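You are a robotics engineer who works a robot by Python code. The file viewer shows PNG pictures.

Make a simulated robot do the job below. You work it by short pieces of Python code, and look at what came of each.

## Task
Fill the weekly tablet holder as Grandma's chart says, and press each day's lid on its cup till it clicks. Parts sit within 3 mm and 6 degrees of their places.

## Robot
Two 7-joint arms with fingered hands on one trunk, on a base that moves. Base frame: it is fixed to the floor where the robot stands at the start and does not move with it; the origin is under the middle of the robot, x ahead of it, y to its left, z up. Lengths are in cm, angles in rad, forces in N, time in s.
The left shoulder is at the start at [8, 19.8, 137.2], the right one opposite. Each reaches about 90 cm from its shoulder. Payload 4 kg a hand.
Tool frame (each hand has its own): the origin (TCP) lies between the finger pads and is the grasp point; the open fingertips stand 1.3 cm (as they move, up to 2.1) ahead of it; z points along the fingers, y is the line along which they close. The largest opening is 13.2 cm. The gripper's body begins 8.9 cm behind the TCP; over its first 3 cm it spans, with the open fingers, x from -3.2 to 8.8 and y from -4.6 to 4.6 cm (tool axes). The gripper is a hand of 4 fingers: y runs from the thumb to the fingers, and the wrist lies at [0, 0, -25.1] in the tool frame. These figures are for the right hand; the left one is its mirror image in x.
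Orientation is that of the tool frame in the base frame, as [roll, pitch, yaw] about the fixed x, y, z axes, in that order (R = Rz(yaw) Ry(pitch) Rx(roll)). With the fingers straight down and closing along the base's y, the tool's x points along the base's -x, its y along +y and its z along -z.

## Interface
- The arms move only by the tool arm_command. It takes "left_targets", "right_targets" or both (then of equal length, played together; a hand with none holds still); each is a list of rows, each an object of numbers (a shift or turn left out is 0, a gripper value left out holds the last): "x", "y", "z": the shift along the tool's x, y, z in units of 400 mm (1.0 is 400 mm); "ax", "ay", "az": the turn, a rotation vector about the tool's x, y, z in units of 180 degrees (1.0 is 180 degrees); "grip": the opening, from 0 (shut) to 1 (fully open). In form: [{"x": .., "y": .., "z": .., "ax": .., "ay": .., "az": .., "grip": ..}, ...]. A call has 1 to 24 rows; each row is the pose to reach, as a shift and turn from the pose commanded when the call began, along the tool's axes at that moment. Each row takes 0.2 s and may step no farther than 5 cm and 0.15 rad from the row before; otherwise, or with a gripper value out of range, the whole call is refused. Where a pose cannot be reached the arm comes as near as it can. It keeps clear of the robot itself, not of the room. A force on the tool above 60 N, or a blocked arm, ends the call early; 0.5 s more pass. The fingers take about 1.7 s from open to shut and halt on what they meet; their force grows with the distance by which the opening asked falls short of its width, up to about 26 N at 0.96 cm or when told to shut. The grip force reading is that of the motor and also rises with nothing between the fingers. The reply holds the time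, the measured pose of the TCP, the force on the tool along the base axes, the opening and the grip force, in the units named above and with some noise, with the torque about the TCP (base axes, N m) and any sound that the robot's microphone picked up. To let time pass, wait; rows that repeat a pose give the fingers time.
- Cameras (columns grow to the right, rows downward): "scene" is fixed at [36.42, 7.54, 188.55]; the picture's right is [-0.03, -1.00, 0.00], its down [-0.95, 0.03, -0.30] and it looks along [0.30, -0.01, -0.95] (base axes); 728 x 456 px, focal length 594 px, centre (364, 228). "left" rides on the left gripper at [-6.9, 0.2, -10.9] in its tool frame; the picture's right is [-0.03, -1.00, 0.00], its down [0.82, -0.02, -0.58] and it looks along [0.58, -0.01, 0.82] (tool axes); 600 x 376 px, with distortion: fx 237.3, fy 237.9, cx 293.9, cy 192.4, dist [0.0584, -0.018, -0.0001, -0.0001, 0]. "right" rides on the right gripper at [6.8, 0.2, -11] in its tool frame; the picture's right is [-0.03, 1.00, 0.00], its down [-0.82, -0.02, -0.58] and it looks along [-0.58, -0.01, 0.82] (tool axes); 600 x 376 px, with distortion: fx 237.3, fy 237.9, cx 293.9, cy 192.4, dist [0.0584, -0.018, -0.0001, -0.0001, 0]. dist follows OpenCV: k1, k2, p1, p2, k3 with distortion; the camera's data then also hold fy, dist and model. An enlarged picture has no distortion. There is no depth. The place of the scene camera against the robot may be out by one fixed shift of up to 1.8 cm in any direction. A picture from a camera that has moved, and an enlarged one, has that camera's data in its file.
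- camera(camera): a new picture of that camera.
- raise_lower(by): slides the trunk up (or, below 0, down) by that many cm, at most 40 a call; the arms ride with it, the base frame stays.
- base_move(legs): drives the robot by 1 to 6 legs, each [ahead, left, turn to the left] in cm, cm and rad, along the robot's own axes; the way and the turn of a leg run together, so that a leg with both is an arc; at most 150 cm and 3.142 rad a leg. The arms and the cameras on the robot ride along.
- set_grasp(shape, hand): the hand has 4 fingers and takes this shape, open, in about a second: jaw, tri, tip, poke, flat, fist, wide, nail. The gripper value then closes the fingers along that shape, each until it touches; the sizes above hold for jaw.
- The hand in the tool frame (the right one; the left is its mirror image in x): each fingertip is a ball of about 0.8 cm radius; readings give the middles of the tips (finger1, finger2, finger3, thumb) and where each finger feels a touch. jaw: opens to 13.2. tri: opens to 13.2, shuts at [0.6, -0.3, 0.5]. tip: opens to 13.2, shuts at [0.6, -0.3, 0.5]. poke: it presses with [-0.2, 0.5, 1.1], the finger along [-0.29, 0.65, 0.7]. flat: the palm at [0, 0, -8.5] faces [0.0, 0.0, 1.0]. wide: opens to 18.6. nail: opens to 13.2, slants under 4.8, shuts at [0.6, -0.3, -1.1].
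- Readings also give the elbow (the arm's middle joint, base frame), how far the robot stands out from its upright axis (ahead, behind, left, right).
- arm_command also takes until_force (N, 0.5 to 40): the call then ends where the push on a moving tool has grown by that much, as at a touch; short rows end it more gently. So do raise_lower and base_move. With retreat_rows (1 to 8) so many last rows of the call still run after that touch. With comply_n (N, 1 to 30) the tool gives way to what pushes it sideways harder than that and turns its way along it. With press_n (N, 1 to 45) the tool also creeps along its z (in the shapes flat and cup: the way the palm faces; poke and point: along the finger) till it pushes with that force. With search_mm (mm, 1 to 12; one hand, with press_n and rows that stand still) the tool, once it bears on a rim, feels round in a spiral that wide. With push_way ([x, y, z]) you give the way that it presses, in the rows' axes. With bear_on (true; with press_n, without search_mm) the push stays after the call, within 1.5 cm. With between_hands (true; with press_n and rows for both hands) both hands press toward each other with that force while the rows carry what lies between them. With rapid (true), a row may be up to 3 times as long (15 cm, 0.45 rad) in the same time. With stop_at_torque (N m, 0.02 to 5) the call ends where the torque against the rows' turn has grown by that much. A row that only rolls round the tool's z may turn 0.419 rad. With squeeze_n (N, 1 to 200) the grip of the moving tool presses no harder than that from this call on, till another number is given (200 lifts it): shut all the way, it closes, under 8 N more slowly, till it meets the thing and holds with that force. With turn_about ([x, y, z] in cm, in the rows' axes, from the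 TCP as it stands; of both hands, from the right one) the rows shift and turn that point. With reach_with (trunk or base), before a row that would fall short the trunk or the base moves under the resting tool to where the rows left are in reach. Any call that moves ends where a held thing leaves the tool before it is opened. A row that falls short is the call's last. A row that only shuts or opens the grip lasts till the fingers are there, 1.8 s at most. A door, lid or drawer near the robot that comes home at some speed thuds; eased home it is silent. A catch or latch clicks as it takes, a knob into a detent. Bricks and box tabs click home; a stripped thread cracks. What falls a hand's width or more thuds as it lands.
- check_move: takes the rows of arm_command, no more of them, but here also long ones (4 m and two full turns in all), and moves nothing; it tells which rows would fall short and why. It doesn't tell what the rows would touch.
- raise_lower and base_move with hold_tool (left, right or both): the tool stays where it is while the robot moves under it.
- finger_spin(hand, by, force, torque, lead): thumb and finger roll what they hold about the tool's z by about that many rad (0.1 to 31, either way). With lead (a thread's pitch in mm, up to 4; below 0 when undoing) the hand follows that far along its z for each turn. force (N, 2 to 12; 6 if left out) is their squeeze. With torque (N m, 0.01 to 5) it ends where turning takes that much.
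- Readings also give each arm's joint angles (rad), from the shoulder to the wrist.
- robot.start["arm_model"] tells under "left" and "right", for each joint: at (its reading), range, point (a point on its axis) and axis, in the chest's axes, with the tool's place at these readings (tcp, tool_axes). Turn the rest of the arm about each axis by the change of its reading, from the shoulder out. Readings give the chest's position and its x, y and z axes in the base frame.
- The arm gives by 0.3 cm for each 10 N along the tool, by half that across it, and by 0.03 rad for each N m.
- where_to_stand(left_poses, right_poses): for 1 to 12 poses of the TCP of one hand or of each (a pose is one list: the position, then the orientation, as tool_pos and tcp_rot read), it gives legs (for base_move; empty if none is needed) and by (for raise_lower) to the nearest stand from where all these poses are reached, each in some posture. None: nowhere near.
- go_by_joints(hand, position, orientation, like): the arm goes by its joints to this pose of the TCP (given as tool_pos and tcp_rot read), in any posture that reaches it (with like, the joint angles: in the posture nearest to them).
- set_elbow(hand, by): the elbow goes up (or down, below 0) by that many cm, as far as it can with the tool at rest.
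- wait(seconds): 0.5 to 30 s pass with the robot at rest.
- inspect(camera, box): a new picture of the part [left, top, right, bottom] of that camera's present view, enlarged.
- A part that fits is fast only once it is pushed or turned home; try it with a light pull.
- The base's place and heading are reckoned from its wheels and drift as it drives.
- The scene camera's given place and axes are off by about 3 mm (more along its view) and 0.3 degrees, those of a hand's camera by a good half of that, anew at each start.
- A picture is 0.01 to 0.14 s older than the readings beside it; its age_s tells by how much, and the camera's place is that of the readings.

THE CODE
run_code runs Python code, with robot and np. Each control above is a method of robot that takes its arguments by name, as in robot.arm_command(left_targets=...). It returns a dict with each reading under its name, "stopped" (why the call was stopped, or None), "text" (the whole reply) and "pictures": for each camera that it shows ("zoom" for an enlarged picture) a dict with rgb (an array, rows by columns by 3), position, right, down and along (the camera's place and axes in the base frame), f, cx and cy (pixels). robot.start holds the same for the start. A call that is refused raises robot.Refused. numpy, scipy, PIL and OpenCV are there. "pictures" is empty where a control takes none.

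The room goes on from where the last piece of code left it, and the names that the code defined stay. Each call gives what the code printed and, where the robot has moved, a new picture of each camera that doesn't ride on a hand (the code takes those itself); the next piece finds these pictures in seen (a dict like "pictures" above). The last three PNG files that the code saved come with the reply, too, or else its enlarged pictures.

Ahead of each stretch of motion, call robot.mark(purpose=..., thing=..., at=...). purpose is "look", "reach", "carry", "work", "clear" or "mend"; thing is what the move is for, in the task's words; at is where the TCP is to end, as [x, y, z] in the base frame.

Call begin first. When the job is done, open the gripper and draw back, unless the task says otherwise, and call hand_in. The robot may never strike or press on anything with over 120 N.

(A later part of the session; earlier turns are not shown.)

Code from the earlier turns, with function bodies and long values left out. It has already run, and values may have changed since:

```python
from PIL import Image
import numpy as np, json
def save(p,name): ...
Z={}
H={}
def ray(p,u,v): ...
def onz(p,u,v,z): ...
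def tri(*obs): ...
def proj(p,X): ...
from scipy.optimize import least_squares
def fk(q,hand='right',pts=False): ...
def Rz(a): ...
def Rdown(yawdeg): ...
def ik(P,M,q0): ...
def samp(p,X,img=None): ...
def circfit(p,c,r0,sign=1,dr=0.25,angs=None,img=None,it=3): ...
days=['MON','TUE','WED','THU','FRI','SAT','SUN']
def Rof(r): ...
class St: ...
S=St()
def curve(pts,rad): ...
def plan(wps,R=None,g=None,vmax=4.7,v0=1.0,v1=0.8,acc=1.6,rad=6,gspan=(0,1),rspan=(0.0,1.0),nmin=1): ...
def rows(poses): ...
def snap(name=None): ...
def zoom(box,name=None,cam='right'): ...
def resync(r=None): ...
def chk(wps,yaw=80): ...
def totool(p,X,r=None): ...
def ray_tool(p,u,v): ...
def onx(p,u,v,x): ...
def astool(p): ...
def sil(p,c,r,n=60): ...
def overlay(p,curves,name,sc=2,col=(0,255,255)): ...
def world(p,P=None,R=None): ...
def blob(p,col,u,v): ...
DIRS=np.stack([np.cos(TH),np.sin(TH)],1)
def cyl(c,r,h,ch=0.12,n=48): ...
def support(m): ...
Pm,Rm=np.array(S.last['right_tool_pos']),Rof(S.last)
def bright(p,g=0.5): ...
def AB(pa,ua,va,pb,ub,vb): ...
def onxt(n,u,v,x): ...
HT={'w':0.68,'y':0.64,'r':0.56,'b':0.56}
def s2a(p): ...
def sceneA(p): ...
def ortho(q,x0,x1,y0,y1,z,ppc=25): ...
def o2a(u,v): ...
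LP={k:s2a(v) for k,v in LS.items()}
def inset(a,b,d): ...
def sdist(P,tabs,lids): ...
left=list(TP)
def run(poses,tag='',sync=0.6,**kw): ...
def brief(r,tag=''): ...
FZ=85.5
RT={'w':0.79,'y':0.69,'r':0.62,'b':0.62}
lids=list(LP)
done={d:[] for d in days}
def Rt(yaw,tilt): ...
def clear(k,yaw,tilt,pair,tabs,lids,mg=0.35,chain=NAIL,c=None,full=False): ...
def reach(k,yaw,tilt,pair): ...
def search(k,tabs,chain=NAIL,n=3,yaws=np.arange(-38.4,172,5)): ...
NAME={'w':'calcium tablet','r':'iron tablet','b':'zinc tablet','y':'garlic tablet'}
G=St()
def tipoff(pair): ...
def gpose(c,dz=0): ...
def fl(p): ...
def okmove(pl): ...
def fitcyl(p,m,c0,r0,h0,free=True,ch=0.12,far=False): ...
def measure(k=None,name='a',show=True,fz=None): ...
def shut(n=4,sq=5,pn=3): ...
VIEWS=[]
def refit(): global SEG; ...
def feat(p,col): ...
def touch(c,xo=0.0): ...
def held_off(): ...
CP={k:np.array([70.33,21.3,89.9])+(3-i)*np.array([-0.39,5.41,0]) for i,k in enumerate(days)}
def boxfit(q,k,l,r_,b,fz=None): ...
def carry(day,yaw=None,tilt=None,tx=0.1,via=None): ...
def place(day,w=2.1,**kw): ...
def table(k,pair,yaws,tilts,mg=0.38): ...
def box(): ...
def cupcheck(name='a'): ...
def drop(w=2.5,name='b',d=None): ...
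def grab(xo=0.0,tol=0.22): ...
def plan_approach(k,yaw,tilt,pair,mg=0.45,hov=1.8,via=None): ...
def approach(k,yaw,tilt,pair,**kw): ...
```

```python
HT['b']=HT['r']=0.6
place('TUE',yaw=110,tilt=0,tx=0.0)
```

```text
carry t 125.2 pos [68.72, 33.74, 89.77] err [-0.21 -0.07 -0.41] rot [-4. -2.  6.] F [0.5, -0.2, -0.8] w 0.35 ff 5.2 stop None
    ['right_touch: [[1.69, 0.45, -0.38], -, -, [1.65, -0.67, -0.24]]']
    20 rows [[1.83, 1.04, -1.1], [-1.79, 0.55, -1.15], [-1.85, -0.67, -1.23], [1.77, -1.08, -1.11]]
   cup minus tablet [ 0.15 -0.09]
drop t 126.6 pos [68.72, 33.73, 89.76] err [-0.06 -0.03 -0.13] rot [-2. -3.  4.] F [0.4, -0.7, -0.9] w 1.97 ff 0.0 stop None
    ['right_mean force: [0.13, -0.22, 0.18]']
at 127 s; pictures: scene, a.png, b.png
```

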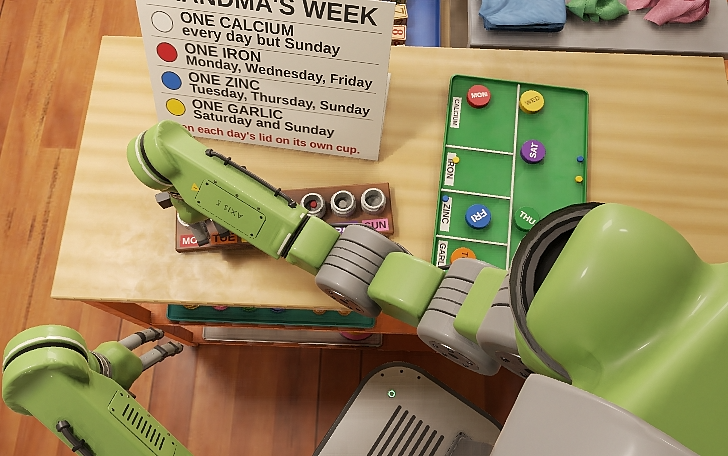

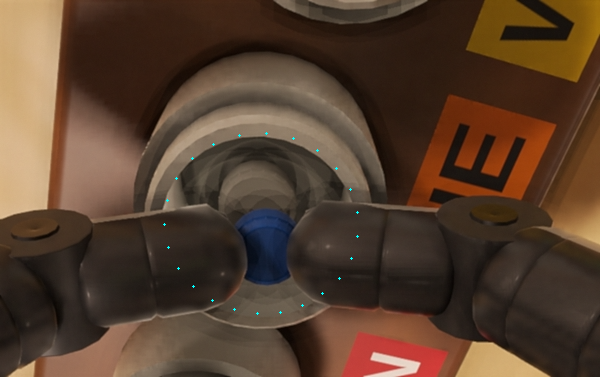

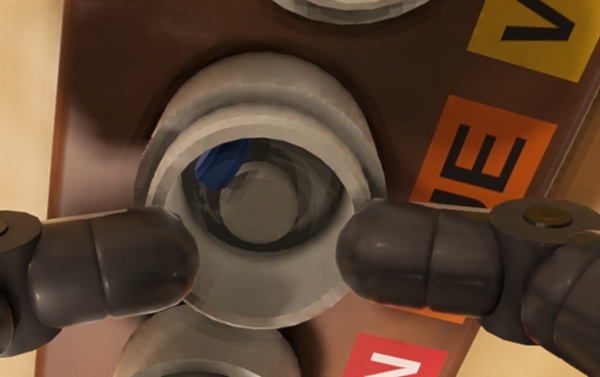

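```python
refit();print(clear('b2',81.6,0,1,left,lids,mg=0.42,full=True))
approach('b2',81.6,0,1,mg=0.42)
if not S.bad: measure()
```

```text
map scale 0.9851 rot 0.08 res [0.05 0.07 0.21 0.12 0.04 0.13 0.09 0.1  0.1  0.12 0.07 0.05 0.05 0.05 0.05]
{'seg0': np.float64(20.510907586927267), 'seg1': np.float64(8.712268537894607), 'seg2': np.float64(0.0031851900928483445), 'seg3': np.float64(20.332990482776967), 'seg4': np.float64(7.609488171849328), 'seg5': np.float64(7.816881818717931), 'seg6': np.float64(9.240612506638366), 'seg7': np.float64(15.166354477541958), 'b3': np.float64(20.217560839492634), 'y1': np.float64(17.91958649373001), 'y2': np.float64(0.0627260313763095), 'MON': np.float64(14.085774539521049), 'WED': np.float64(5.322534262308414), 'SAT': np.float64(2.2790120922751287), 'FRI': np.float64(13.96297011940417), 'THU': np.float64(7.18819640421712), 'TUE': np.float64(20.640208668157282), 'SUN': np.float64(13.787751211636738)}
hover t 130.9 pos [80.38, -32.02, 87.1] err [-0.13  0.06  0.07] rot [-0. -2.  2.] F [-0.4, 0.1, -0.6] w 1.97 ff 0.1 stop None
b2 at [ 80.25 -34.03] moved [ 0.   -0.17] fit 0.24 free [ 80.25 -34.02   0.59   0.4 ] off pinch [ 0.2  -0.16]
at 131 s; pictures: scene, a.png
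```

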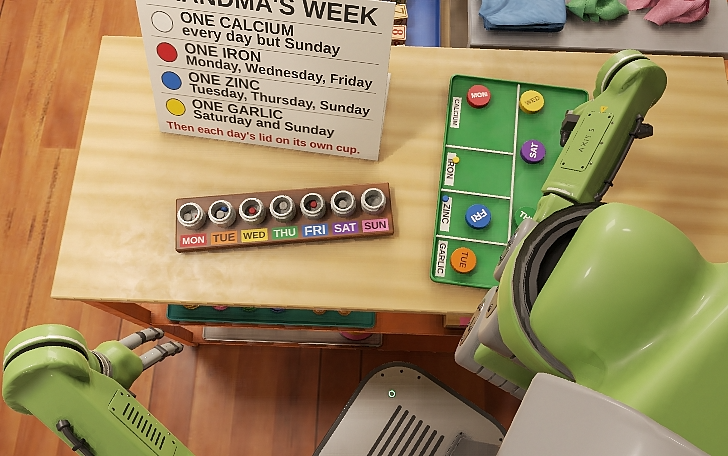

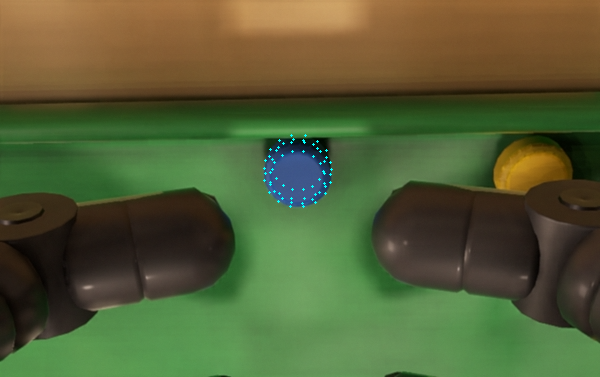

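```python
xd=Rdown(81.6)[:2,0]
for h in(0.7,0.85): print(h,'inner edge',[(onz(G.z,u,v,FZ+h)[:2]-G.c)@xd for u,v in[(100,141),(200,139),(400,135),(560,131)]])
gap=(onz(G.z,300,137,FZ+0.8)[:2]-G.c)@xd
grab(xo=min(0,gap-0.95),tol=0.3)
```

```text
0.7 inner edge [np.float64(0.7761423875180405), np.float64(0.7686810181344956), np.float64(0.7538386604097582), np.float64(0.7556071247489309)]
0.85 inner edge [np.float64(0.8266012682056784), np.float64(0.8192335582285989), np.float64(0.804577510327633), np.float64(0.8063237758837377)]
touch t 132.2 pos [80.57, -32.11, 85.23] err [ 0.04 -0.02 -0.35] rot [-5.  1. -9.] F [0.2, 0.6, 4.2] w 2.0 ff 0.0 stop None
    ['right_mean force: [-0.1, 0.18, 3.36]', 'right_touch: [[1.93, 3.6, -0.95], -, -, -]']
   floor 85.5
b2 at [ 80.27 -34.05] moved [ 0.03 -0.19] fit 0.49 free [ 80.28 -34.03   0.58   0.41] off pinch [0.16 0.01]
shut t 133.5 pos [80.64, -32.12, 85.44] err [ 0.07 -0.01  0.21] rot [-4.  2. -9.] F [0.0, -0.2, 3.2] w 0.48 ff 5.2 stop None
    ['right_touch: [[1.93, 0.63, -0.51], -, -, [1.9, -0.55, -0.5]]']
    [[1.77, 1.16, -1.15], [-1.82, 0.58, -1.08], [-1.85, -0.59, -1.18], [1.79, -1.16, -1.13]]
at 134 s; pictures: scene, a.png, b.png
```

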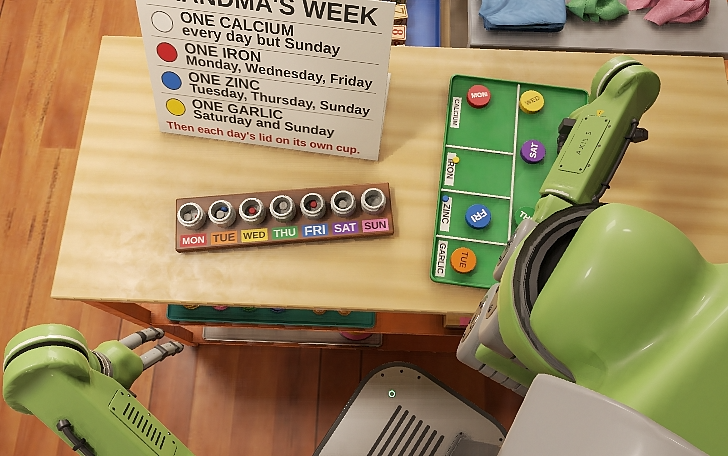

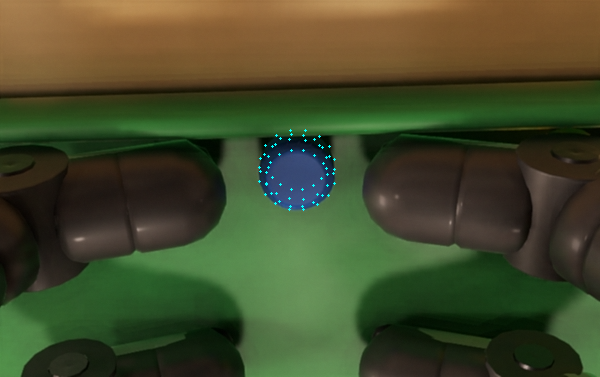

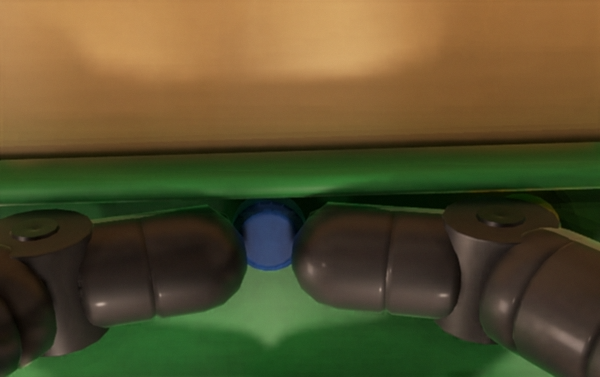

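```python
place('THU',tx=0.1)
```

```text
carry t 137.9 pos [70.73, 23.28, 90.05] err [ 0.12  0.1  -0.13] rot [-3.  1. -8.] F [0.0, -0.2, -0.5] w 0.29 ff 4.8 stop None
    ['right_touch: [[1.82, 0.63, -0.42], -, -, [1.93, -0.5, -0.42]]']
    20 rows [[1.77, 1.16, -1.15], [-1.82, 0.58, -1.08], [-1.85, -0.59, -1.18], [1.76, -1.06, -1.11]]
   cup minus tablet [-0.06 -0.14]
drop t 139.3 pos [70.71, 23.29, 90.02] err [ 0.02  0.04 -0.07] rot [-1. -2. -4.] F [0.4, 0.8, 0.2] w 1.97 ff 0.0 stop None
    ['right_mean force: [0.12, 0.12, 0.0]']
at 139 s; pictures: scene, a.png, b.png
```

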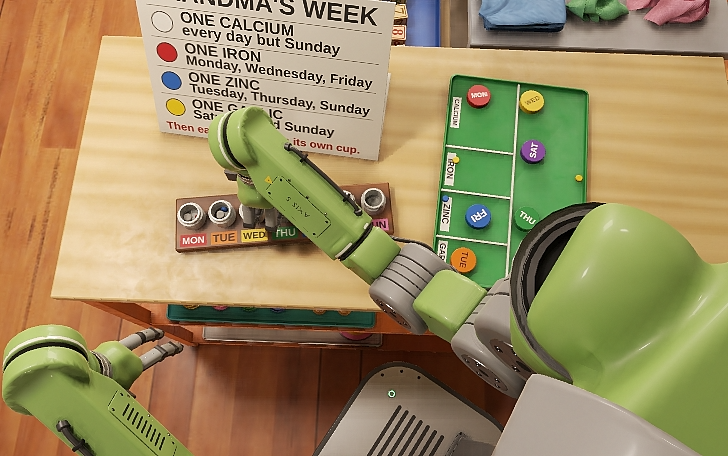

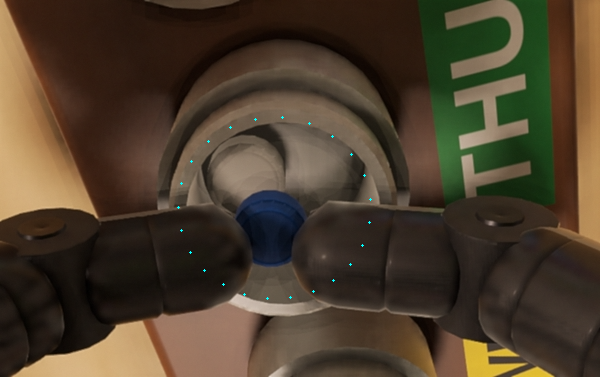

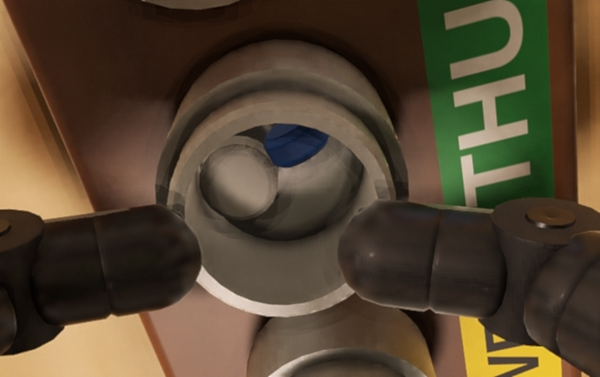

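```python
refit();o=clear('b3',81.6,0,1,left,lids,mg=0.45,full=True);print({k:round(float(v),2) for k,v in o.items() if v<1})
approach('b3',81.6,0,1,mg=0.52,via=[[72.5,0,92.4]])
if not S.bad: measure()
```

```text
map scale 0.986 rot 0.08 res [0.05 0.07 0.18 0.15 0.06 0.13 0.07 0.1  0.12 0.13 0.16 0.06 0.07 0.05 0.05 0.05]
{'seg0': -0.07, 'seg6': -0.33}
hover t 141.9 pos [73.09, -6.46, 86.98] err [ 0.14 -0.05 -0.05] rot [3. 4. 0.] F [-0.8, -0.4, -0.4] w 2.2 ff 0.0 stop None
b3 at [72.77 -8.19] moved [ 0.08 -0.  ] fit 0.17 free [72.77 -8.18  0.6   0.71] off pinch [-0.04  0.07]
at 142 s; pictures: scene, a.png
```

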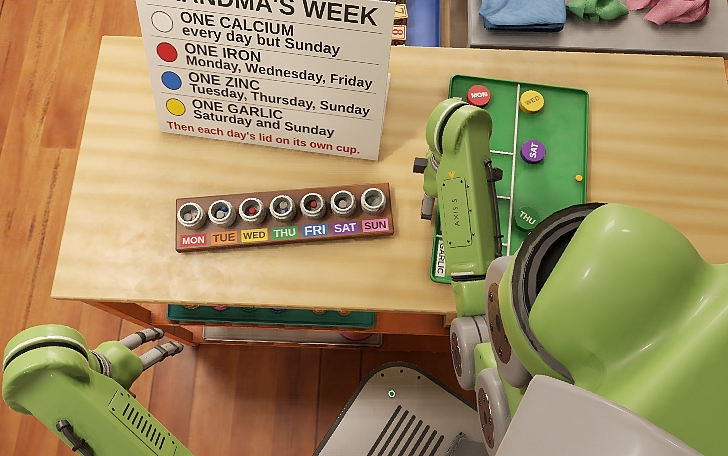

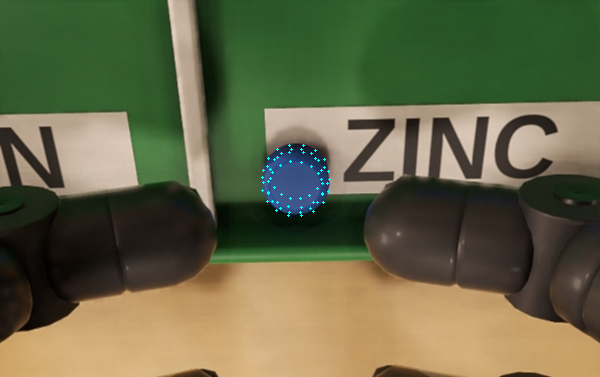

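```python
xd,yd=Rdown(81.6)[:2,0],Rdown(81.6)[:2,1]
q1=world(Z['d1'],Pm,Rm)
def edges(q,v,u0,u1):
    f=feat(q,'w')[v,u0:u1]>0;im=np.asarray(q['rgb'],float)[v,u0:u1];f=(im[:,0]-im[:,1])/(im[:,0]+im[:,1]+12)>-0.08;i=np.nonzero(f)[0];return u0+i[0],u0+i[-1]+1
a=edges(q1,240,100,260);b=edges(G.z,60,150,240);print(a,b)
for h in(0.2,0.3,0.4,0.5):
    print(h,'oblique width',(onz(q1,a[1],240,FZ+h)[:2]-onz(q1,a[0],240,FZ)[:2])@yd,'top-view width',(onz(G.z,b[1],60,FZ)[:2]-onz(G.z,b[0],60,FZ+h)[:2])@yd)
print('divider near face',(onz(G.z,b[1],60,FZ)[:2]-G.c)@yd,'wall outer',(onz(G.z,296,262,FZ+0.85)[:2]-G.c)@xd)
```

```text
(np.int64(157), np.int64(204)) (np.int64(174), np.int64(203))
0.2 oblique width 0.4638673637903997 top-view width 0.44846791139200337
0.3 oblique width 0.39661499864945216 top-view width 0.4309034299510955
0.4 oblique width 0.3293626335084905 top-view width 0.41333894851020225
0.5 oblique width 0.2621102683675429 top-view width 0.3957744670692943
divider near face -1.4858710761327474 wall outer -1.348240601420608
at 142 s; pictures: none, as the robot has not moved
```

```python
c=G.c.copy();touch(c+0.2*yd,0.08);measure(fz=FZ)
if abs(G.off[0])<0.3 and abs(G.off[1])<0.5 and G.fz-FZ<0.35: shut(n=1);zoom(box(),'b')
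```

```text
touch t 143.3 pos [72.87, -6.34, 85.53] err [ 0.05  0.12 -0.05] rot [-2. -1.  0.] F [0.1, -0.6, 4.1] w 2.26 ff 0.1 stop None
    ['right_mean force: [0.62, -1.23, 4.95]', 'right_touch: [-, -, -, [1.82, -1.79, -0.4]]']
   floor 85.8
b3 at [72.7  -8.07] moved [0.01 0.11] fit 0.24 free [72.7  -8.06  0.59  0.73] off pinch [-0.06 -0.09]
shut t 144.9 pos [72.72, -6.41, 85.47] err [-0.15 -0.07 -0.06] rot [-1. -0.  2.] F [0.7, 0.0, 2.8] w 0.36 ff 4.9 stop None
    ['right_touch: [[1.67, 0.43, -0.43], -, -, [1.77, -0.8, -0.39]]']
    [[1.82, 1.02, -1.02], [-1.84, 0.63, -1.2], [-1.76, -0.58, -1.25], [1.78, -1.23, -1.06]]
at 145 s; pictures: scene, a.png, b.png
```

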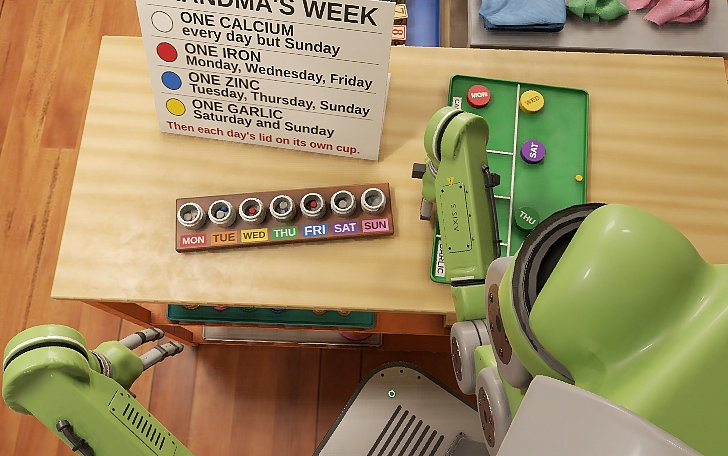

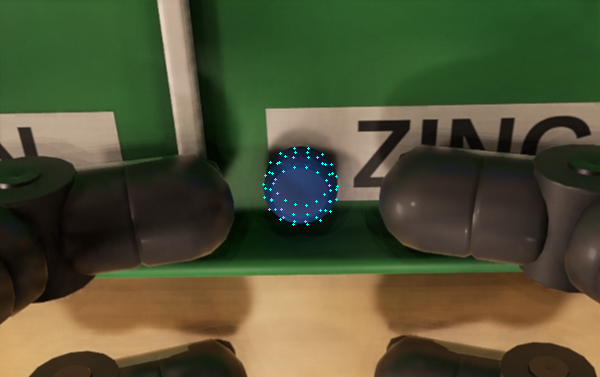

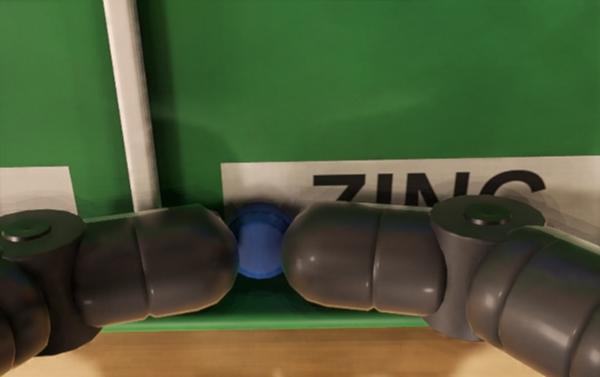

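```python
def carry(day,yaw=None,tilt=None,tx=0.1,via=None):
    R=Rt(G.yaw if yaw is None else yaw,G.tilt if tilt is None else tilt);G.day=day;p=S.p.copy()
    off=R@(tipoff(G.pair)+[tx,0,0.7]);off[2]=(R@tipoff(G.pair))[2]-0.8
    t=CP[day]+[0,0,0.6]-off
    robot.mark(purpose='carry',thing='%s to the %s cup'%(NAME[G.k[0]],day),at=fl(t))
    gate=np.array([73.0 if p[0]>70 else 71.5,-3.0,92.8])
    wps=[np.r_[p[:2],91.0],gate,t+[0,0,2.4],t] if via is None else via+[t+[0,0,2.4],t]
    pre=[(p+[0,0,dz],S.R.copy(),None) for dz in((0.2,0.35,0.9,1.7) if S.last['right_finger_force']<2 else(0.3,0.9,1.7))]
    S.p=p+[0,0,1.7];pl=pre+plan(wps,R=R,rad=[2.6]+[9]*(len(wps)-3)+[2.2],v0=1.4,v1=0.5,acc=1.4,rspan=(0.04,0.92));S.p=p
    S.bad=True
    if okmove(pl): r=run(pl,'carry',sync=0.7);print('   ',len(pl),'rows',r['right_fingertips'])
place('SUN',w=2.25,tx=0.0,via=[np.r_[S.p[:2],92.6]])
```

```text
carry t 147.6 pos [71.62, 6.79, 90.24] err [-0.14 -0.06  0.01] rot [-1.  2.  2.] F [-0.2, 0.3, -0.1] w 0.28 ff 5.3 stop None
    ['right_touch: [[1.69, 0.46, -0.31], -, -, [1.76, -0.71, -0.32]]']
    11 rows [[1.82, 1.02, -1.02], [-1.84, 0.63, -1.2], [-1.76, -0.58, -1.25], [1.78, -1.23, -1.06]]
   cup minus tablet [0.01 0.  ]
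drop t 148.9 pos [71.6, 6.79, 90.24] err [-0.06 -0.02  0.  ] rot [-0.  1.  1.] F [-1.2, 0.6, -0.2] w 2.14 ff 0.1 stop None
    ['right_mean force: [-0.04, 0.16, 0.23]']
at 149 s; pictures: scene, a.png, b.png
```

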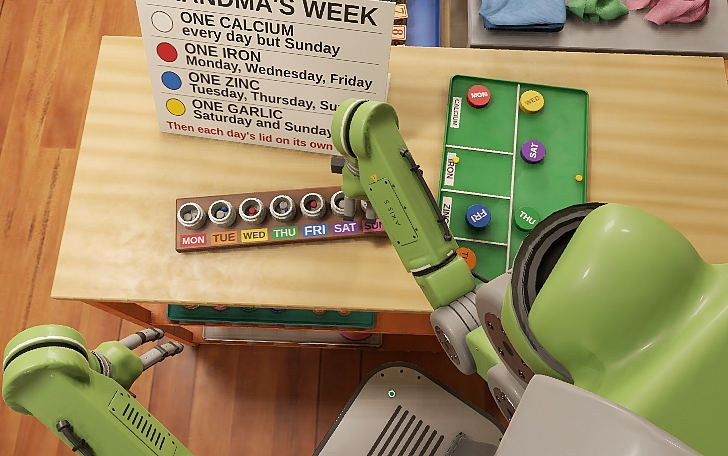

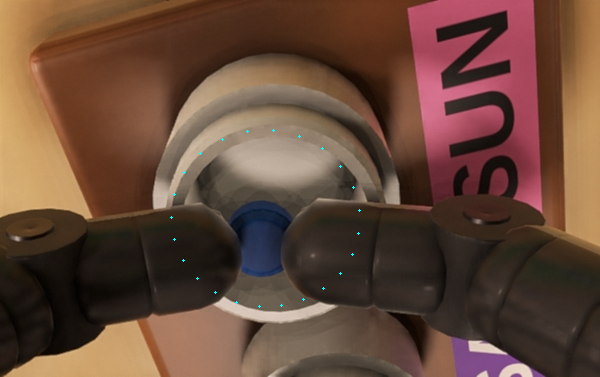

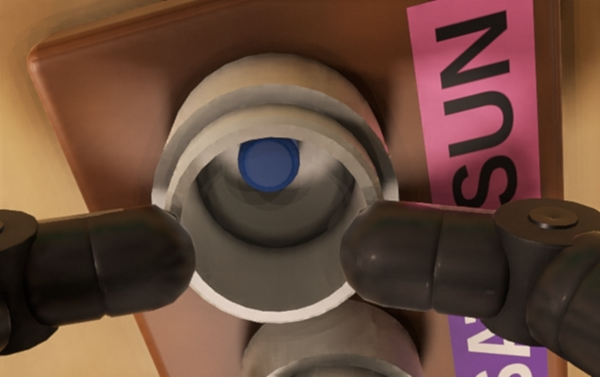

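```python
for t in(0,10,15):
    o=clear('y1',81.6,t,1,left,lids,mg=0.42,full=True);print(t,{k:round(float(v),2) for k,v in o.items() if v<1})
o=clear('y2',81.6,0,1,left,lids,mg=0.42,full=True);print({k:round(float(v),2) for k,v in o.items() if v<1})
RT['y']=0.67;HT['y']=0.65
approach('y2',81.6,0,1,mg=0.45,via=[[73.5,-6,92.3]])
if not S.bad: measure()
```

```text
0 {'seg0': 0.21, 'seg5': -0.09}
10 {'seg0': 0.29, 'seg5': -0.1}
15 {'seg0': 0.4, 'seg5': -0.1}
{'seg2': 0.06}
hover t 151.7 pos [76.48, -31.3, 86.93] err [ 0.06  0.15 -0.1 ] rot [ 2.  4. -1.] F [0.3, -0.4, 0.3] w 2.18 ff 0.0 stop None
y2 at [ 76.39 -33.33] moved [ 0.23 -0.1 ] fit 0.3 free [ 76.39 -33.32   0.66   0.42] off pinch [ 0.22 -0.2 ]
at 152 s; pictures: scene, a.png
```

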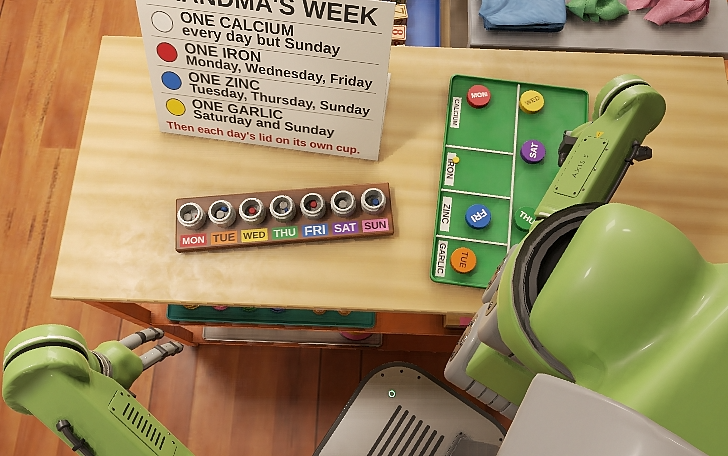

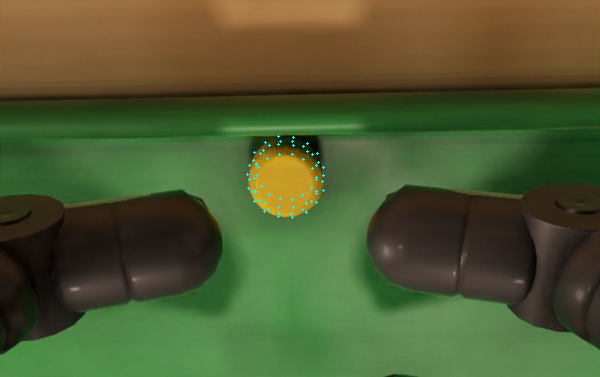

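```python
gap=(onz(G.z,286,135,FZ+0.8)[:2]-G.c)@xd;print('gap',gap)
grab(xo=min(0,gap-0.97),tol=0.27)
if G.ok: place('SAT',w=2.25,tx=0.1)
```

```text
gap 0.9178030993295935
touch t 153.2 pos [76.68, -31.49, 85.16] err [ 0.02  0.01 -0.42] rot [-1. -7.  2.] F [-0.1, 0.6, 3.4] w 2.23 ff 0.1 stop None
    ['right_mean force: [0.09, 0.36, 3.14]', 'right_touch: [[1.93, 1.89, -0.3], [-1.87, 1.84, -0.27], [-1.82, -1.88, -0.25], [1.88, -1.9, -0.32]]']
   floor 85.43
y2 at [ 76.33 -33.23] moved [ 0.17 -0.01] fit 0.38 free [ 76.33 -33.22   0.66   0.4 ] off pinch [-0.02  0.09]
shut t 153.9 pos [76.7, -31.5, 85.18] err [ 0.02 -0.01  0.02] rot [-1. -7.  2.] F [0.1, -0.2, 4.3] w 1.15 ff 0.0 stop None
    ['right_touch: [[1.85, 1.03, -0.54], [-1.78, 1.27, -0.27], [-1.85, -1.15, -0.33], [1.83, -0.99, -0.6]]']
    [[1.79, 1.21, -1.05], [-1.76, 1.18, -1.13], [-1.85, -1.22, -1.16], [1.78, -1.36, -1.1]]
carry t 158.0 pos [71.43, 12.64, 90.11] err [ 0.04  0.28 -0.12] rot [-1. -5.  0.] F [0.0, 0.5, 0.6] w 0.44 ff 5.0 stop None
    ['right_touch: [[1.64, 0.5, -0.54], -, -, [1.77, -0.79, -0.42]]']
    18 rows [[1.82, 1.08, -1.12], [-1.81, 0.59, -1.18], [-1.8, -0.56, -1.24], [1.8, -1.17, -1.07]]
   cup minus tablet [-0.21 -0.45]
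at 158 s; pictures: scene, b.png, a.png
```

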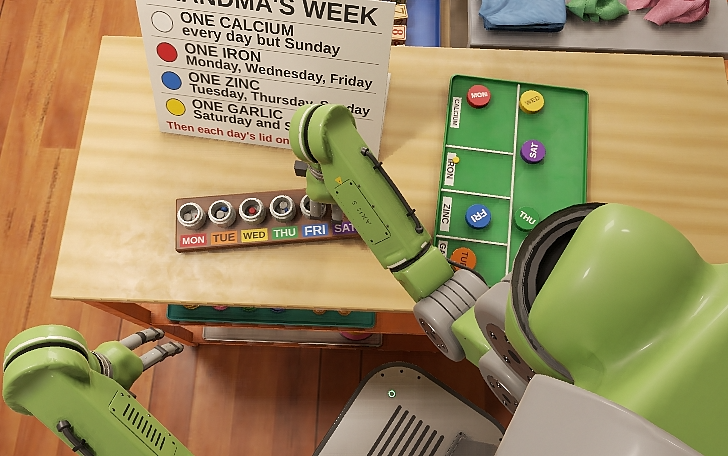

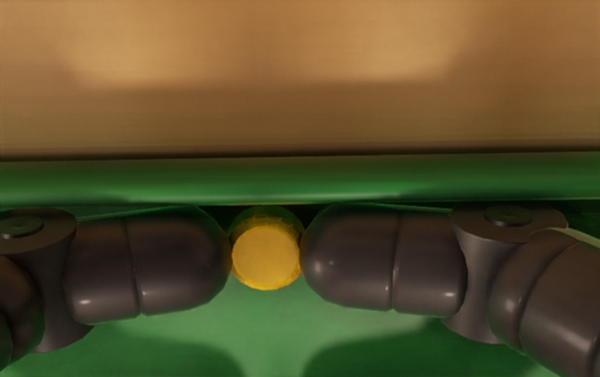

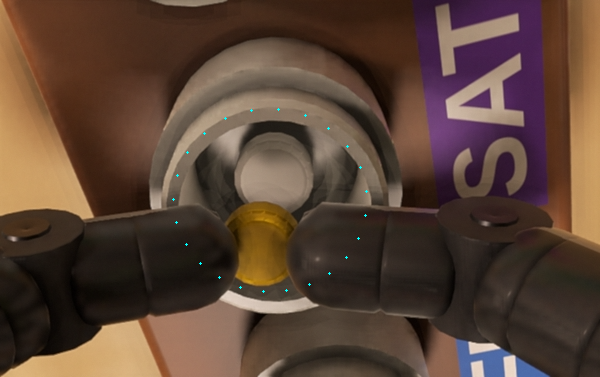

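```python
drop(w=2.25);refit()
approach('y1',81.6,0,1,mg=0.45,via=[[73.5,-2,92.3]])
if not S.bad: measure()
```

```text
drop t 159.3 pos [71.46, 12.66, 90.1] err [ 0.04  0.1  -0.05] rot [ 2. -3.  0.] F [-0.5, -0.4, -0.6] w 2.15 ff 0.1 stop None
    ['right_mean force: [-0.05, 0.39, 0.09]']
map scale 0.9858 rot 0.12 res [0.04 0.09 0.19 0.15 0.06 0.12 0.08 0.09 0.11 0.14 0.16 0.15 0.06 0.07 0.04 0.04 0.05]
hover t 161.7 pos [80.54, -9.14, 87.01] err [-0.11 -0.36 -0.02] rot [ 2. -1.  1.] F [1.0, 0.2, -0.3] w 2.23 ff 0.0 stop None
y1 at [ 80.3  -10.69] moved [-0.08 -0.13] fit 0.44 free [ 80.3  -10.67   0.65   0.66] off pinch [-0.23  0.01]
at 162 s; pictures: scene, b.png, a.png
```

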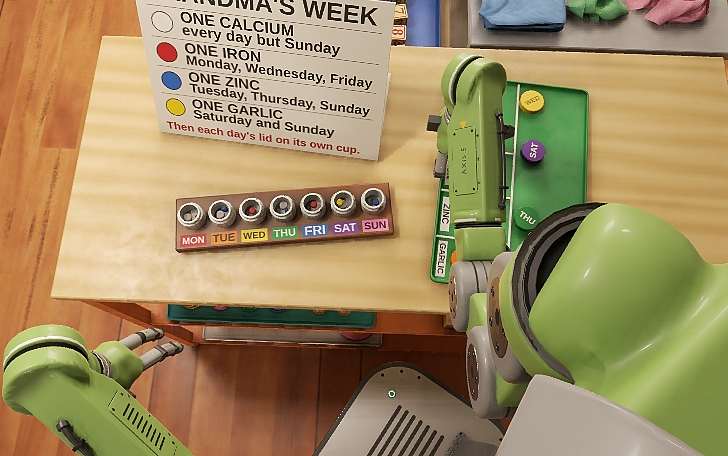

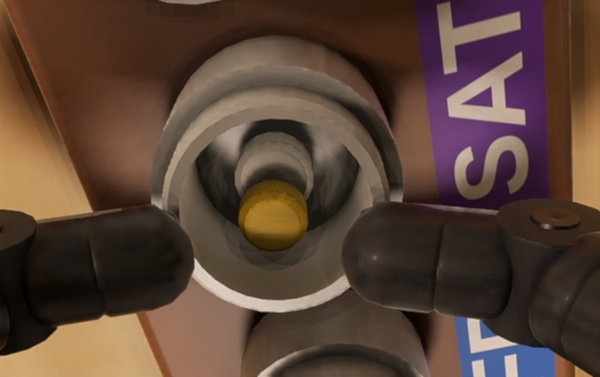

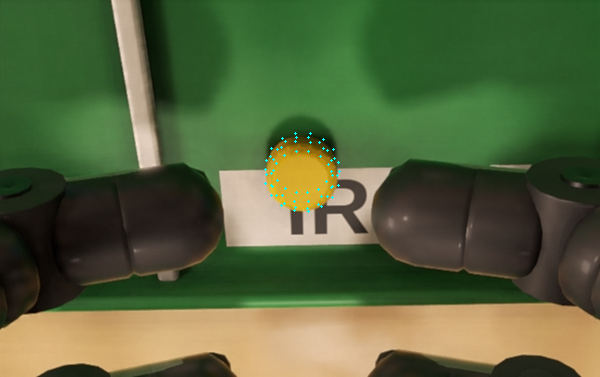

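```python
touch(G.c+0.1*yd);measure(fz=FZ)
G.ok=abs(G.off[0])<0.25 and abs(G.off[1])<0.45 and G.fz-FZ<0.3
if G.ok:
    shut(n=1);zoom(box(),'b')
    place('SUN',w=2.25,tx=0.0,via=[np.r_[S.p[:2],91.5],np.array([74,-2,92.7])])
```

```text
touch t 163.0 pos [80.53, -8.75, 85.35] err [ 0.07  0.15 -0.23] rot [-1. -6.  1.] F [0.1, -0.6, 3.5] w 2.24 ff 0.0 stop None
    ['right_mean force: [0.39, -0.39, 3.0]', 'right_touch: [-, -, -, [1.77, -2.63, -0.55]]']
   floor 85.62
y1 at [ 80.3  -10.58] moved [-0.09 -0.02] fit 0.6 free [ 80.3  -10.55   0.64   0.7 ] off pinch [ 0.04 -0.04]
shut t 164.3 pos [80.51, -8.77, 85.23] err [-0.02 -0.02 -0.12] rot [-1. -1.  0.] F [-0.6, 1.1, 1.9] w 0.44 ff 5.2 stop None
    ['right_touch: [[1.76, 0.51, -0.69], -, -, [1.81, -0.71, -0.84]]']
    [[1.78, 1.14, -1.16], [-1.75, 0.7, -1.15], [-1.83, -0.64, -1.15], [1.78, -1.24, -1.15]]
carry t 167.2 pos [71.72, 6.78, 90.33] err [-0.04 -0.07  0.1 ] rot [-1.  3. -1.] F [-1.2, 0.4, 0.7] w 0.41 ff 5.0 stop None
    ['right_touch: [[1.82, 0.46, -0.41], -, -, [1.67, -0.62, -0.42]]']
    12 rows [[1.78, 1.14, -1.16], [-1.89, 0.73, -1.2], [-1.83, -0.64, -1.15], [1.78, -1.24, -1.15]]
   cup minus tablet [-0.04  0.03]
drop t 168.4 pos [71.73, 6.75, 90.32] err [-0.   -0.05  0.02] rot [-1. -1. -0.] F [0.7, -0.8, -0.2] w 2.1 ff 0.1 stop None
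    ['right_mean force: [-0.13, 0.01, -0.12]']
at 168 s; pictures: scene, a.png, b.png
```

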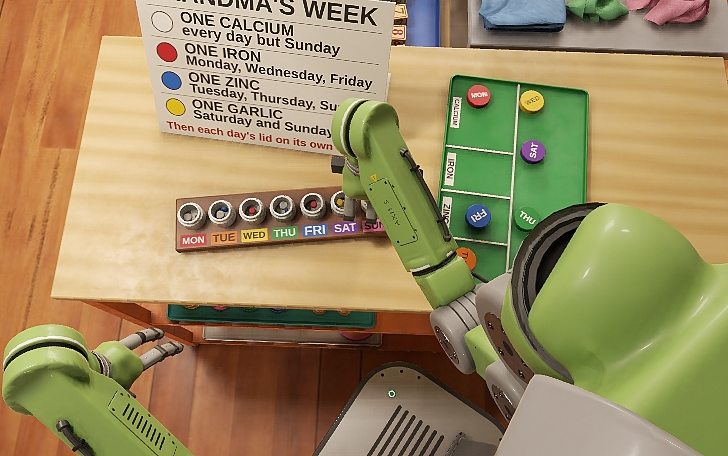

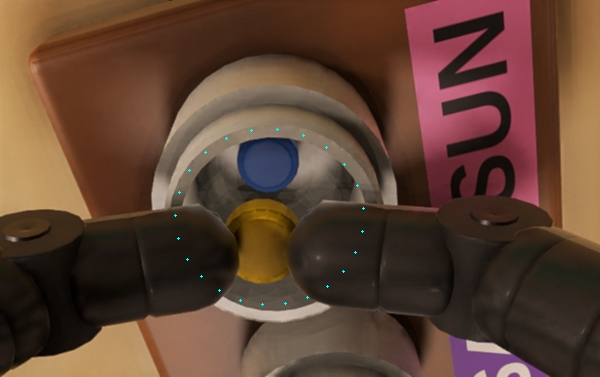

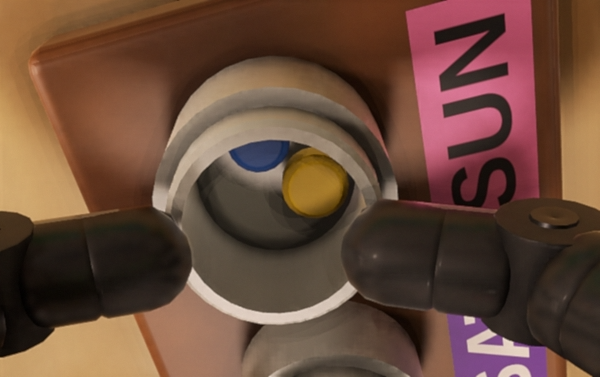

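```python
print(done,left)
Z['k1']=zoom([172,175,293,251],'k1',cam='scene')
Z['k2']=zoom([215,85,375,185]);q=world(Z['k2']);G.q=q
H['sun']=snap('k3')
for zc in(89.7,89.9,90.1):
    c,rr,e=circfit(q,onz(q,285,230,zc),1.6,sign=1,dr=0.15,angs=np.radians(np.r_[np.linspace(-150,-50,30),np.linspace(45,130,30)]));print(zc,c,rr,e)
Image.fromarray(bright(Z['k2'],0.7)).resize((1200,754),Image.BICUBIC).save('k2.png')
```

```text
{'MON': ['w4', 'r3'], 'TUE': ['w6', 'b1'], 'WED': ['w1', 'r2'], 'THU': ['w3', 'b2'], 'FRI': ['w2', 'r1'], 'SAT': ['w5', 'y2'], 'SUN': ['b3', 'y1']} []
89.7 [71.46  5.33 89.7 ] 1.631952969001444 0.002864342753746585
89.9 [71.44  5.24 89.9 ] 1.603917112985613 0.0032283164213754434
90.1 [71.42  5.15 90.1 ] 1.5760158340360533 0.003284750945877879
at 168 s; pictures: k1.png, k3.png, k2.png
```

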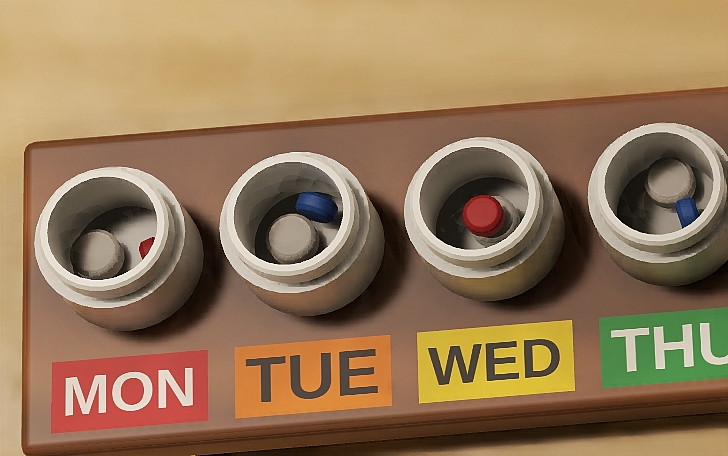

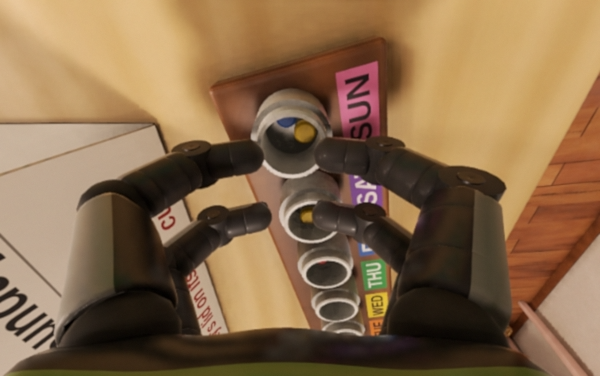

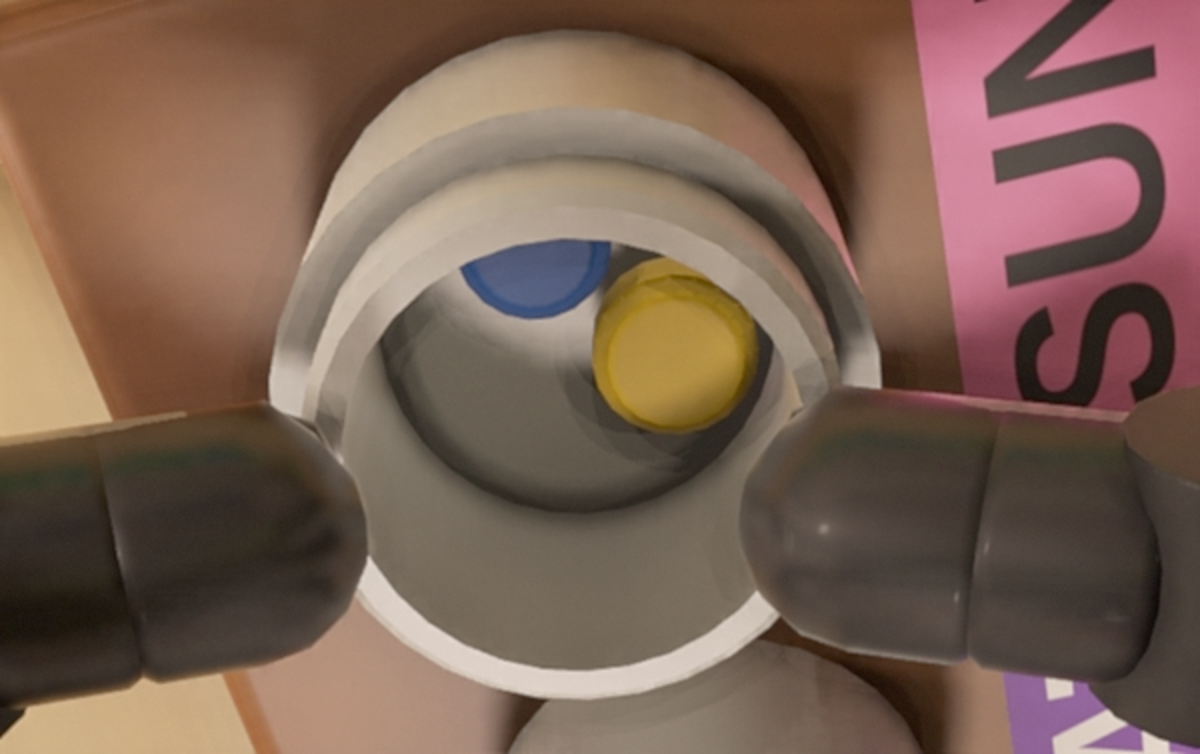

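```python
c0=np.array([71.44,5.24]);q=G.q
def ring(pts):
    o=least_squares(lambda x:[np.linalg.norm(onz(q,u/2,v/2,x[1])[:2]-c0)-x[0] for u,v in pts],[2,89]);return o.x,np.abs(o.fun).max()
print('rim outer',[np.linalg.norm(onz(q,u/2,v/2,89.9)[:2]-c0) for u,v in[(580,205),(575,699),(420,665),(720,655),(400,275),(765,275)]])
print('shoulder',ring([(580,108),(270,385),(881,365),(400,162),(780,172),(300,275)]))
print('neck foot',ring([(580,157),(400,225),(760,215),(320,340),(835,335)]))
print('base',ring([(580,30),(400,100),(770,95)]))
rowsC=[]
for day,z,full,P_,R_ in VIEWS[1::2]:
    q=world(z,P_,R_)
    best=None
    for dx in(-0.2,0,0.2):
        for dy in(-0.2,0,0.2):
            yaw=np.degrees(np.arctan2(-R_[1,0],-R_[0,0]))
            an=np.radians(np.r_[np.linspace(yaw-42,yaw+42,30),np.linspace(yaw+180-45,yaw+180+45,30)])
            c,rr,e=circfit(q,CP[day]+[dx,dy,0],1.6,sign=1,dr=0.15,angs=an)
            sc=e+0.1*abs(rr-1.6)
            if best is None or sc<best[0]: best=(sc,c,rr,e)
    print(day,round(yaw),best[1],round(best[2],3),round(best[3],3),best[1][:2]-CP[day][:2])
```

```text
rim outer [np.float64(1.820748067303135), np.float64(1.8509504218312944), np.float64(1.9388612102341185), np.float64(1.813614086738833), np.float64(1.7753499790179676), np.float64(1.8469611538541597)]
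shoulder (array([ 2.22, 89.09]), np.float64(0.045034848774735625))
neck foot (array([ 1.94, 89.2 ]), np.float64(0.052223656177692535))
base (array([ 2.31, 87.25]), np.float64(0.05537837219438968))
FRI 65 [70.6  15.93 89.9 ] 1.583 0.003 [-0.12  0.04]
THU 78 [70.3 21.4 89.9] 1.611 0.004 [-0.03  0.1 ]
WED 50 [69.95 26.66 89.9 ] 1.598 0.003 [ 0.01 -0.05]
TUE 90 [69.47 32.13 89.9 ] 1.6 0.003 [-0.08  0.01]
MON 75 [69.04 37.56 89.9 ] 1.609 0.003 [-0.12  0.03]
MON 75 [69.04 37.61 89.9 ] 1.6 0.007 [-0.12  0.08]
WED 82 [69.91 26.87 89.9 ] 1.596 0.003 [-0.03  0.16]
FRI 135 [70.54 15.95 89.9 ] 1.581 0.003 [-0.18  0.06]
TUE 110 [69.52 32.13 89.9 ] 1.592 0.004 [-0.03  0.01]
THU 81 [70.22 21.44 89.9 ] 1.603 0.003 [-0.11  0.14]
SUN 82 [71.3   5.18 89.9 ] 1.601 0.003 [-0.2   0.11]
SAT 82 [71.08 10.74 89.9 ] 1.602 0.003 [-0.03  0.26]
SUN 82 [71.44  5.22 89.9 ] 1.605 0.002 [-0.06  0.15]
at 168 s; pictures: none, as the robot has not moved
```

```python
CP={k:np.array([70.24,21.39,89.9])+(3-i)*np.array([-0.383,5.397,0]) for i,k in enumerate(days)}
refit();print(LP)
for k in days:
    for yaw in(82,94):
        g=np.r_[LP[k],86.9];p=S.p
        pl=plan([np.r_[p[0],p[1]-1.5,93.2],[72.5,-3,93.0],g+[0,0,4],g],R=Rdown(yaw),rad=[2,8,2.5])
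        print(k,yaw,len(pl),robot.check_move(right_targets=rows(pl))['text'].split('\n')[0])
```

```text
map scale 0.9858 rot 0.12 res [0.04 0.09 0.19 0.15 0.06 0.12 0.08 0.09 0.11 0.14 0.16 0.15 0.06 0.07 0.04 0.04 0.05]
{'MON': array([ 93.58, -15.68]), 'WED': array([ 92.16, -25.85]), 'SAT': array([ 81.7 , -25.02]), 'FRI': array([ 69. , -13.8]), 'THU': array([ 68.36, -22.49]), 'TUE': array([ 60.84, -10.77]), 'SUN': array([ 60.31, -22.17])}
MON 82 11 every row is in reach
MON 94 11 every row is in reach
TUE 82 9 every row is in reach
TUE 94 9 every row is in reach
WED 82 13 every row is in reach
WED 94 13 every row is in reach
THU 82 11 every row is in reach
THU 94 11 every row is in reach
FRI 82 9 every row is in reach
FRI 94 9 every row is in reach
SAT 82 11 every row is in reach
SAT 94 11 every row is in reach
SUN 82 11 every row is in reach
SUN 94 11 every row is in reach
at 168 s; pictures: scene
```

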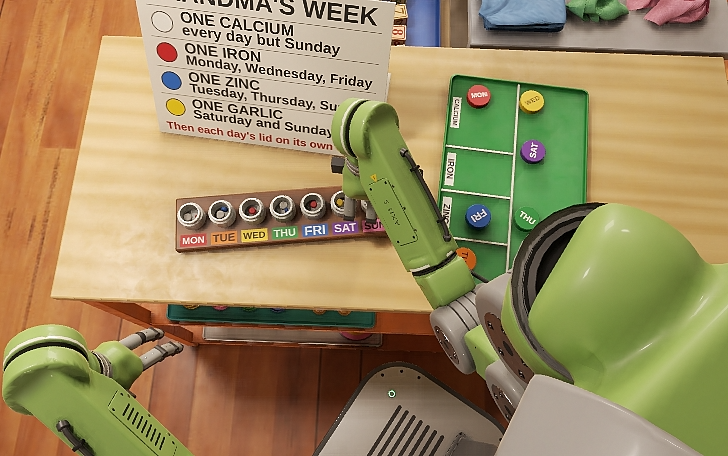

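```python
GZ=86.9
G.R=Rdown(82);G.yaw=82;g=np.r_[LP['MON'],GZ];p=S.p
robot.mark(purpose='reach',thing='MON lid',at=fl(g))
pl=plan([np.r_[p[0]+0.1,p[1]-1.5,93.2],[74,-5,93.3],g+[0,0,4.2]],R=G.R,g=1.0,rad=[2,8],gspan=(0.3,1.0))
if okmove(pl):
    run(pl,'hover',sync=1.0)
    r=robot.set_grasp(shape='jaw',hand='right');S.last=r;S.g=1.0;print(r['right_tool_pos'],r['right_grip_width'],r['right_fingertips'])
    Z['l0']=zoom([190,35,410,173],'a');save(snap(),'b.png')
```

```text
hover t 171.7 pos [93.68, -15.67, 90.9] err [ 0.1   0.01 -0.2 ] rot [ 1. -4.  1.] F [-0.4, 0.3, -0.3] w 13.2 ff 0.1 stop None
[93.7, -15.67, 90.91] 13.2 [[1.85, 7.45, 0.55], [-1.74, 7.37, 0.54], [-1.78, -7.42, 0.54], [1.77, -7.47, 0.52]]
at 173 s; pictures: scene, a.png, b.png
```

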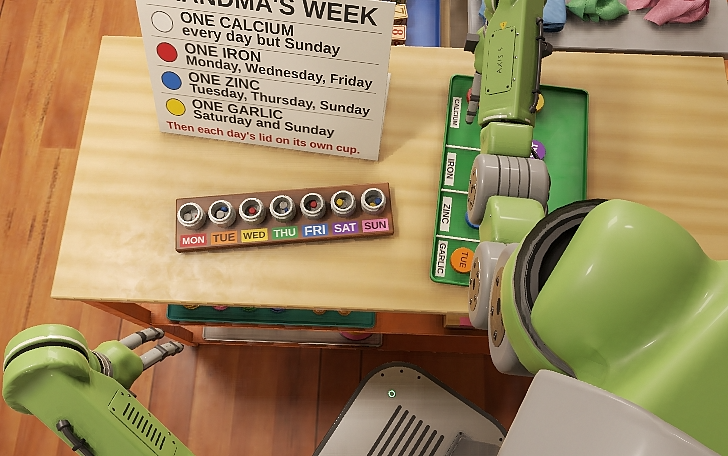

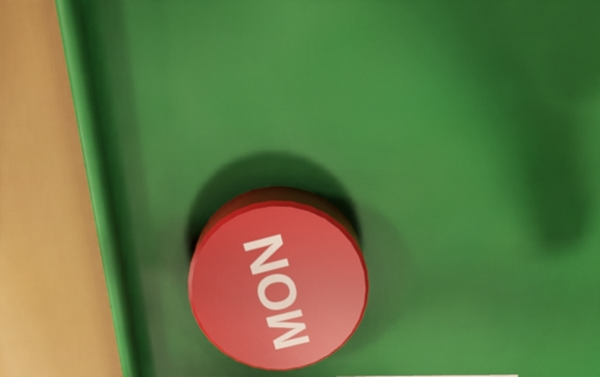

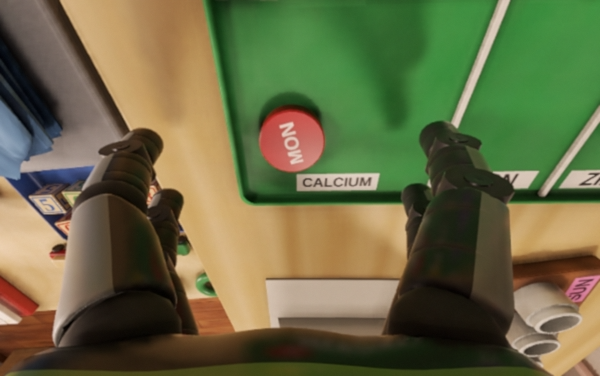

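```python
Z['l1']=zoom([232,85,362,185]);q=world(Z['l1']);top=np.r_[LP['MON'],FZ+1.4];u,v=proj(q,top+[1.2,0,0])[0]
m=blob(q,'r',u,v);s=support(m)
def f(x): return (proj(q,cyl([x[0],x[1],FZ+x[3]],x[2],x[3],0.1))@DIRS.T).max(0)-s
o=least_squares(f,[*LP['MON'],2.25,1.4],loss='soft_l1');print(o.x,np.abs(o.fun).mean())
for zt in(1.2,1.3,1.4,1.5):
    print(zt,circfit(q,np.r_[o.x[:2],FZ+zt],2.25,sign=0,dr=0.12,angs=np.radians(np.linspace(0,165,50))))
overlay(q,[cyl(np.r_[o.x[:2],FZ+o.x[3]],o.x[2],o.x[3],0.1,n=36)],'a',sc=2)
q0=world(Z['l0']);yd=G.R[:2,1]
print('wall outer',(onz(q0,106,280,FZ+0.85)[:2]-o.x[:2])@yd,'inner',(onz(q0,124,280,FZ+0.85)[:2]-o.x[:2])@yd)
```

```text
[ 93.66 -15.84   2.26   1.31] 0.4751245115876039
1.2 (array([ 93.7 , -15.82,  86.7 ]), np.float64(2.2027904920615855), np.float64(0.0061201896653850785))
1.3 (array([ 93.69, -15.87,  86.8 ]), np.float64(2.188399135459087), np.float64(0.006165370519527924))
1.4 (array([ 93.68, -15.91,  86.9 ]), np.float64(2.173980810020269), np.float64(0.006154542814207575))
1.5 (array([ 93.67, -15.96,  87.  ]), np.float64(2.1614662190998777), np.float64(0.0069444028495517784))
wall outer -4.332697218538359 inner -3.8793803978672705
at 173 s; pictures: a.png
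```

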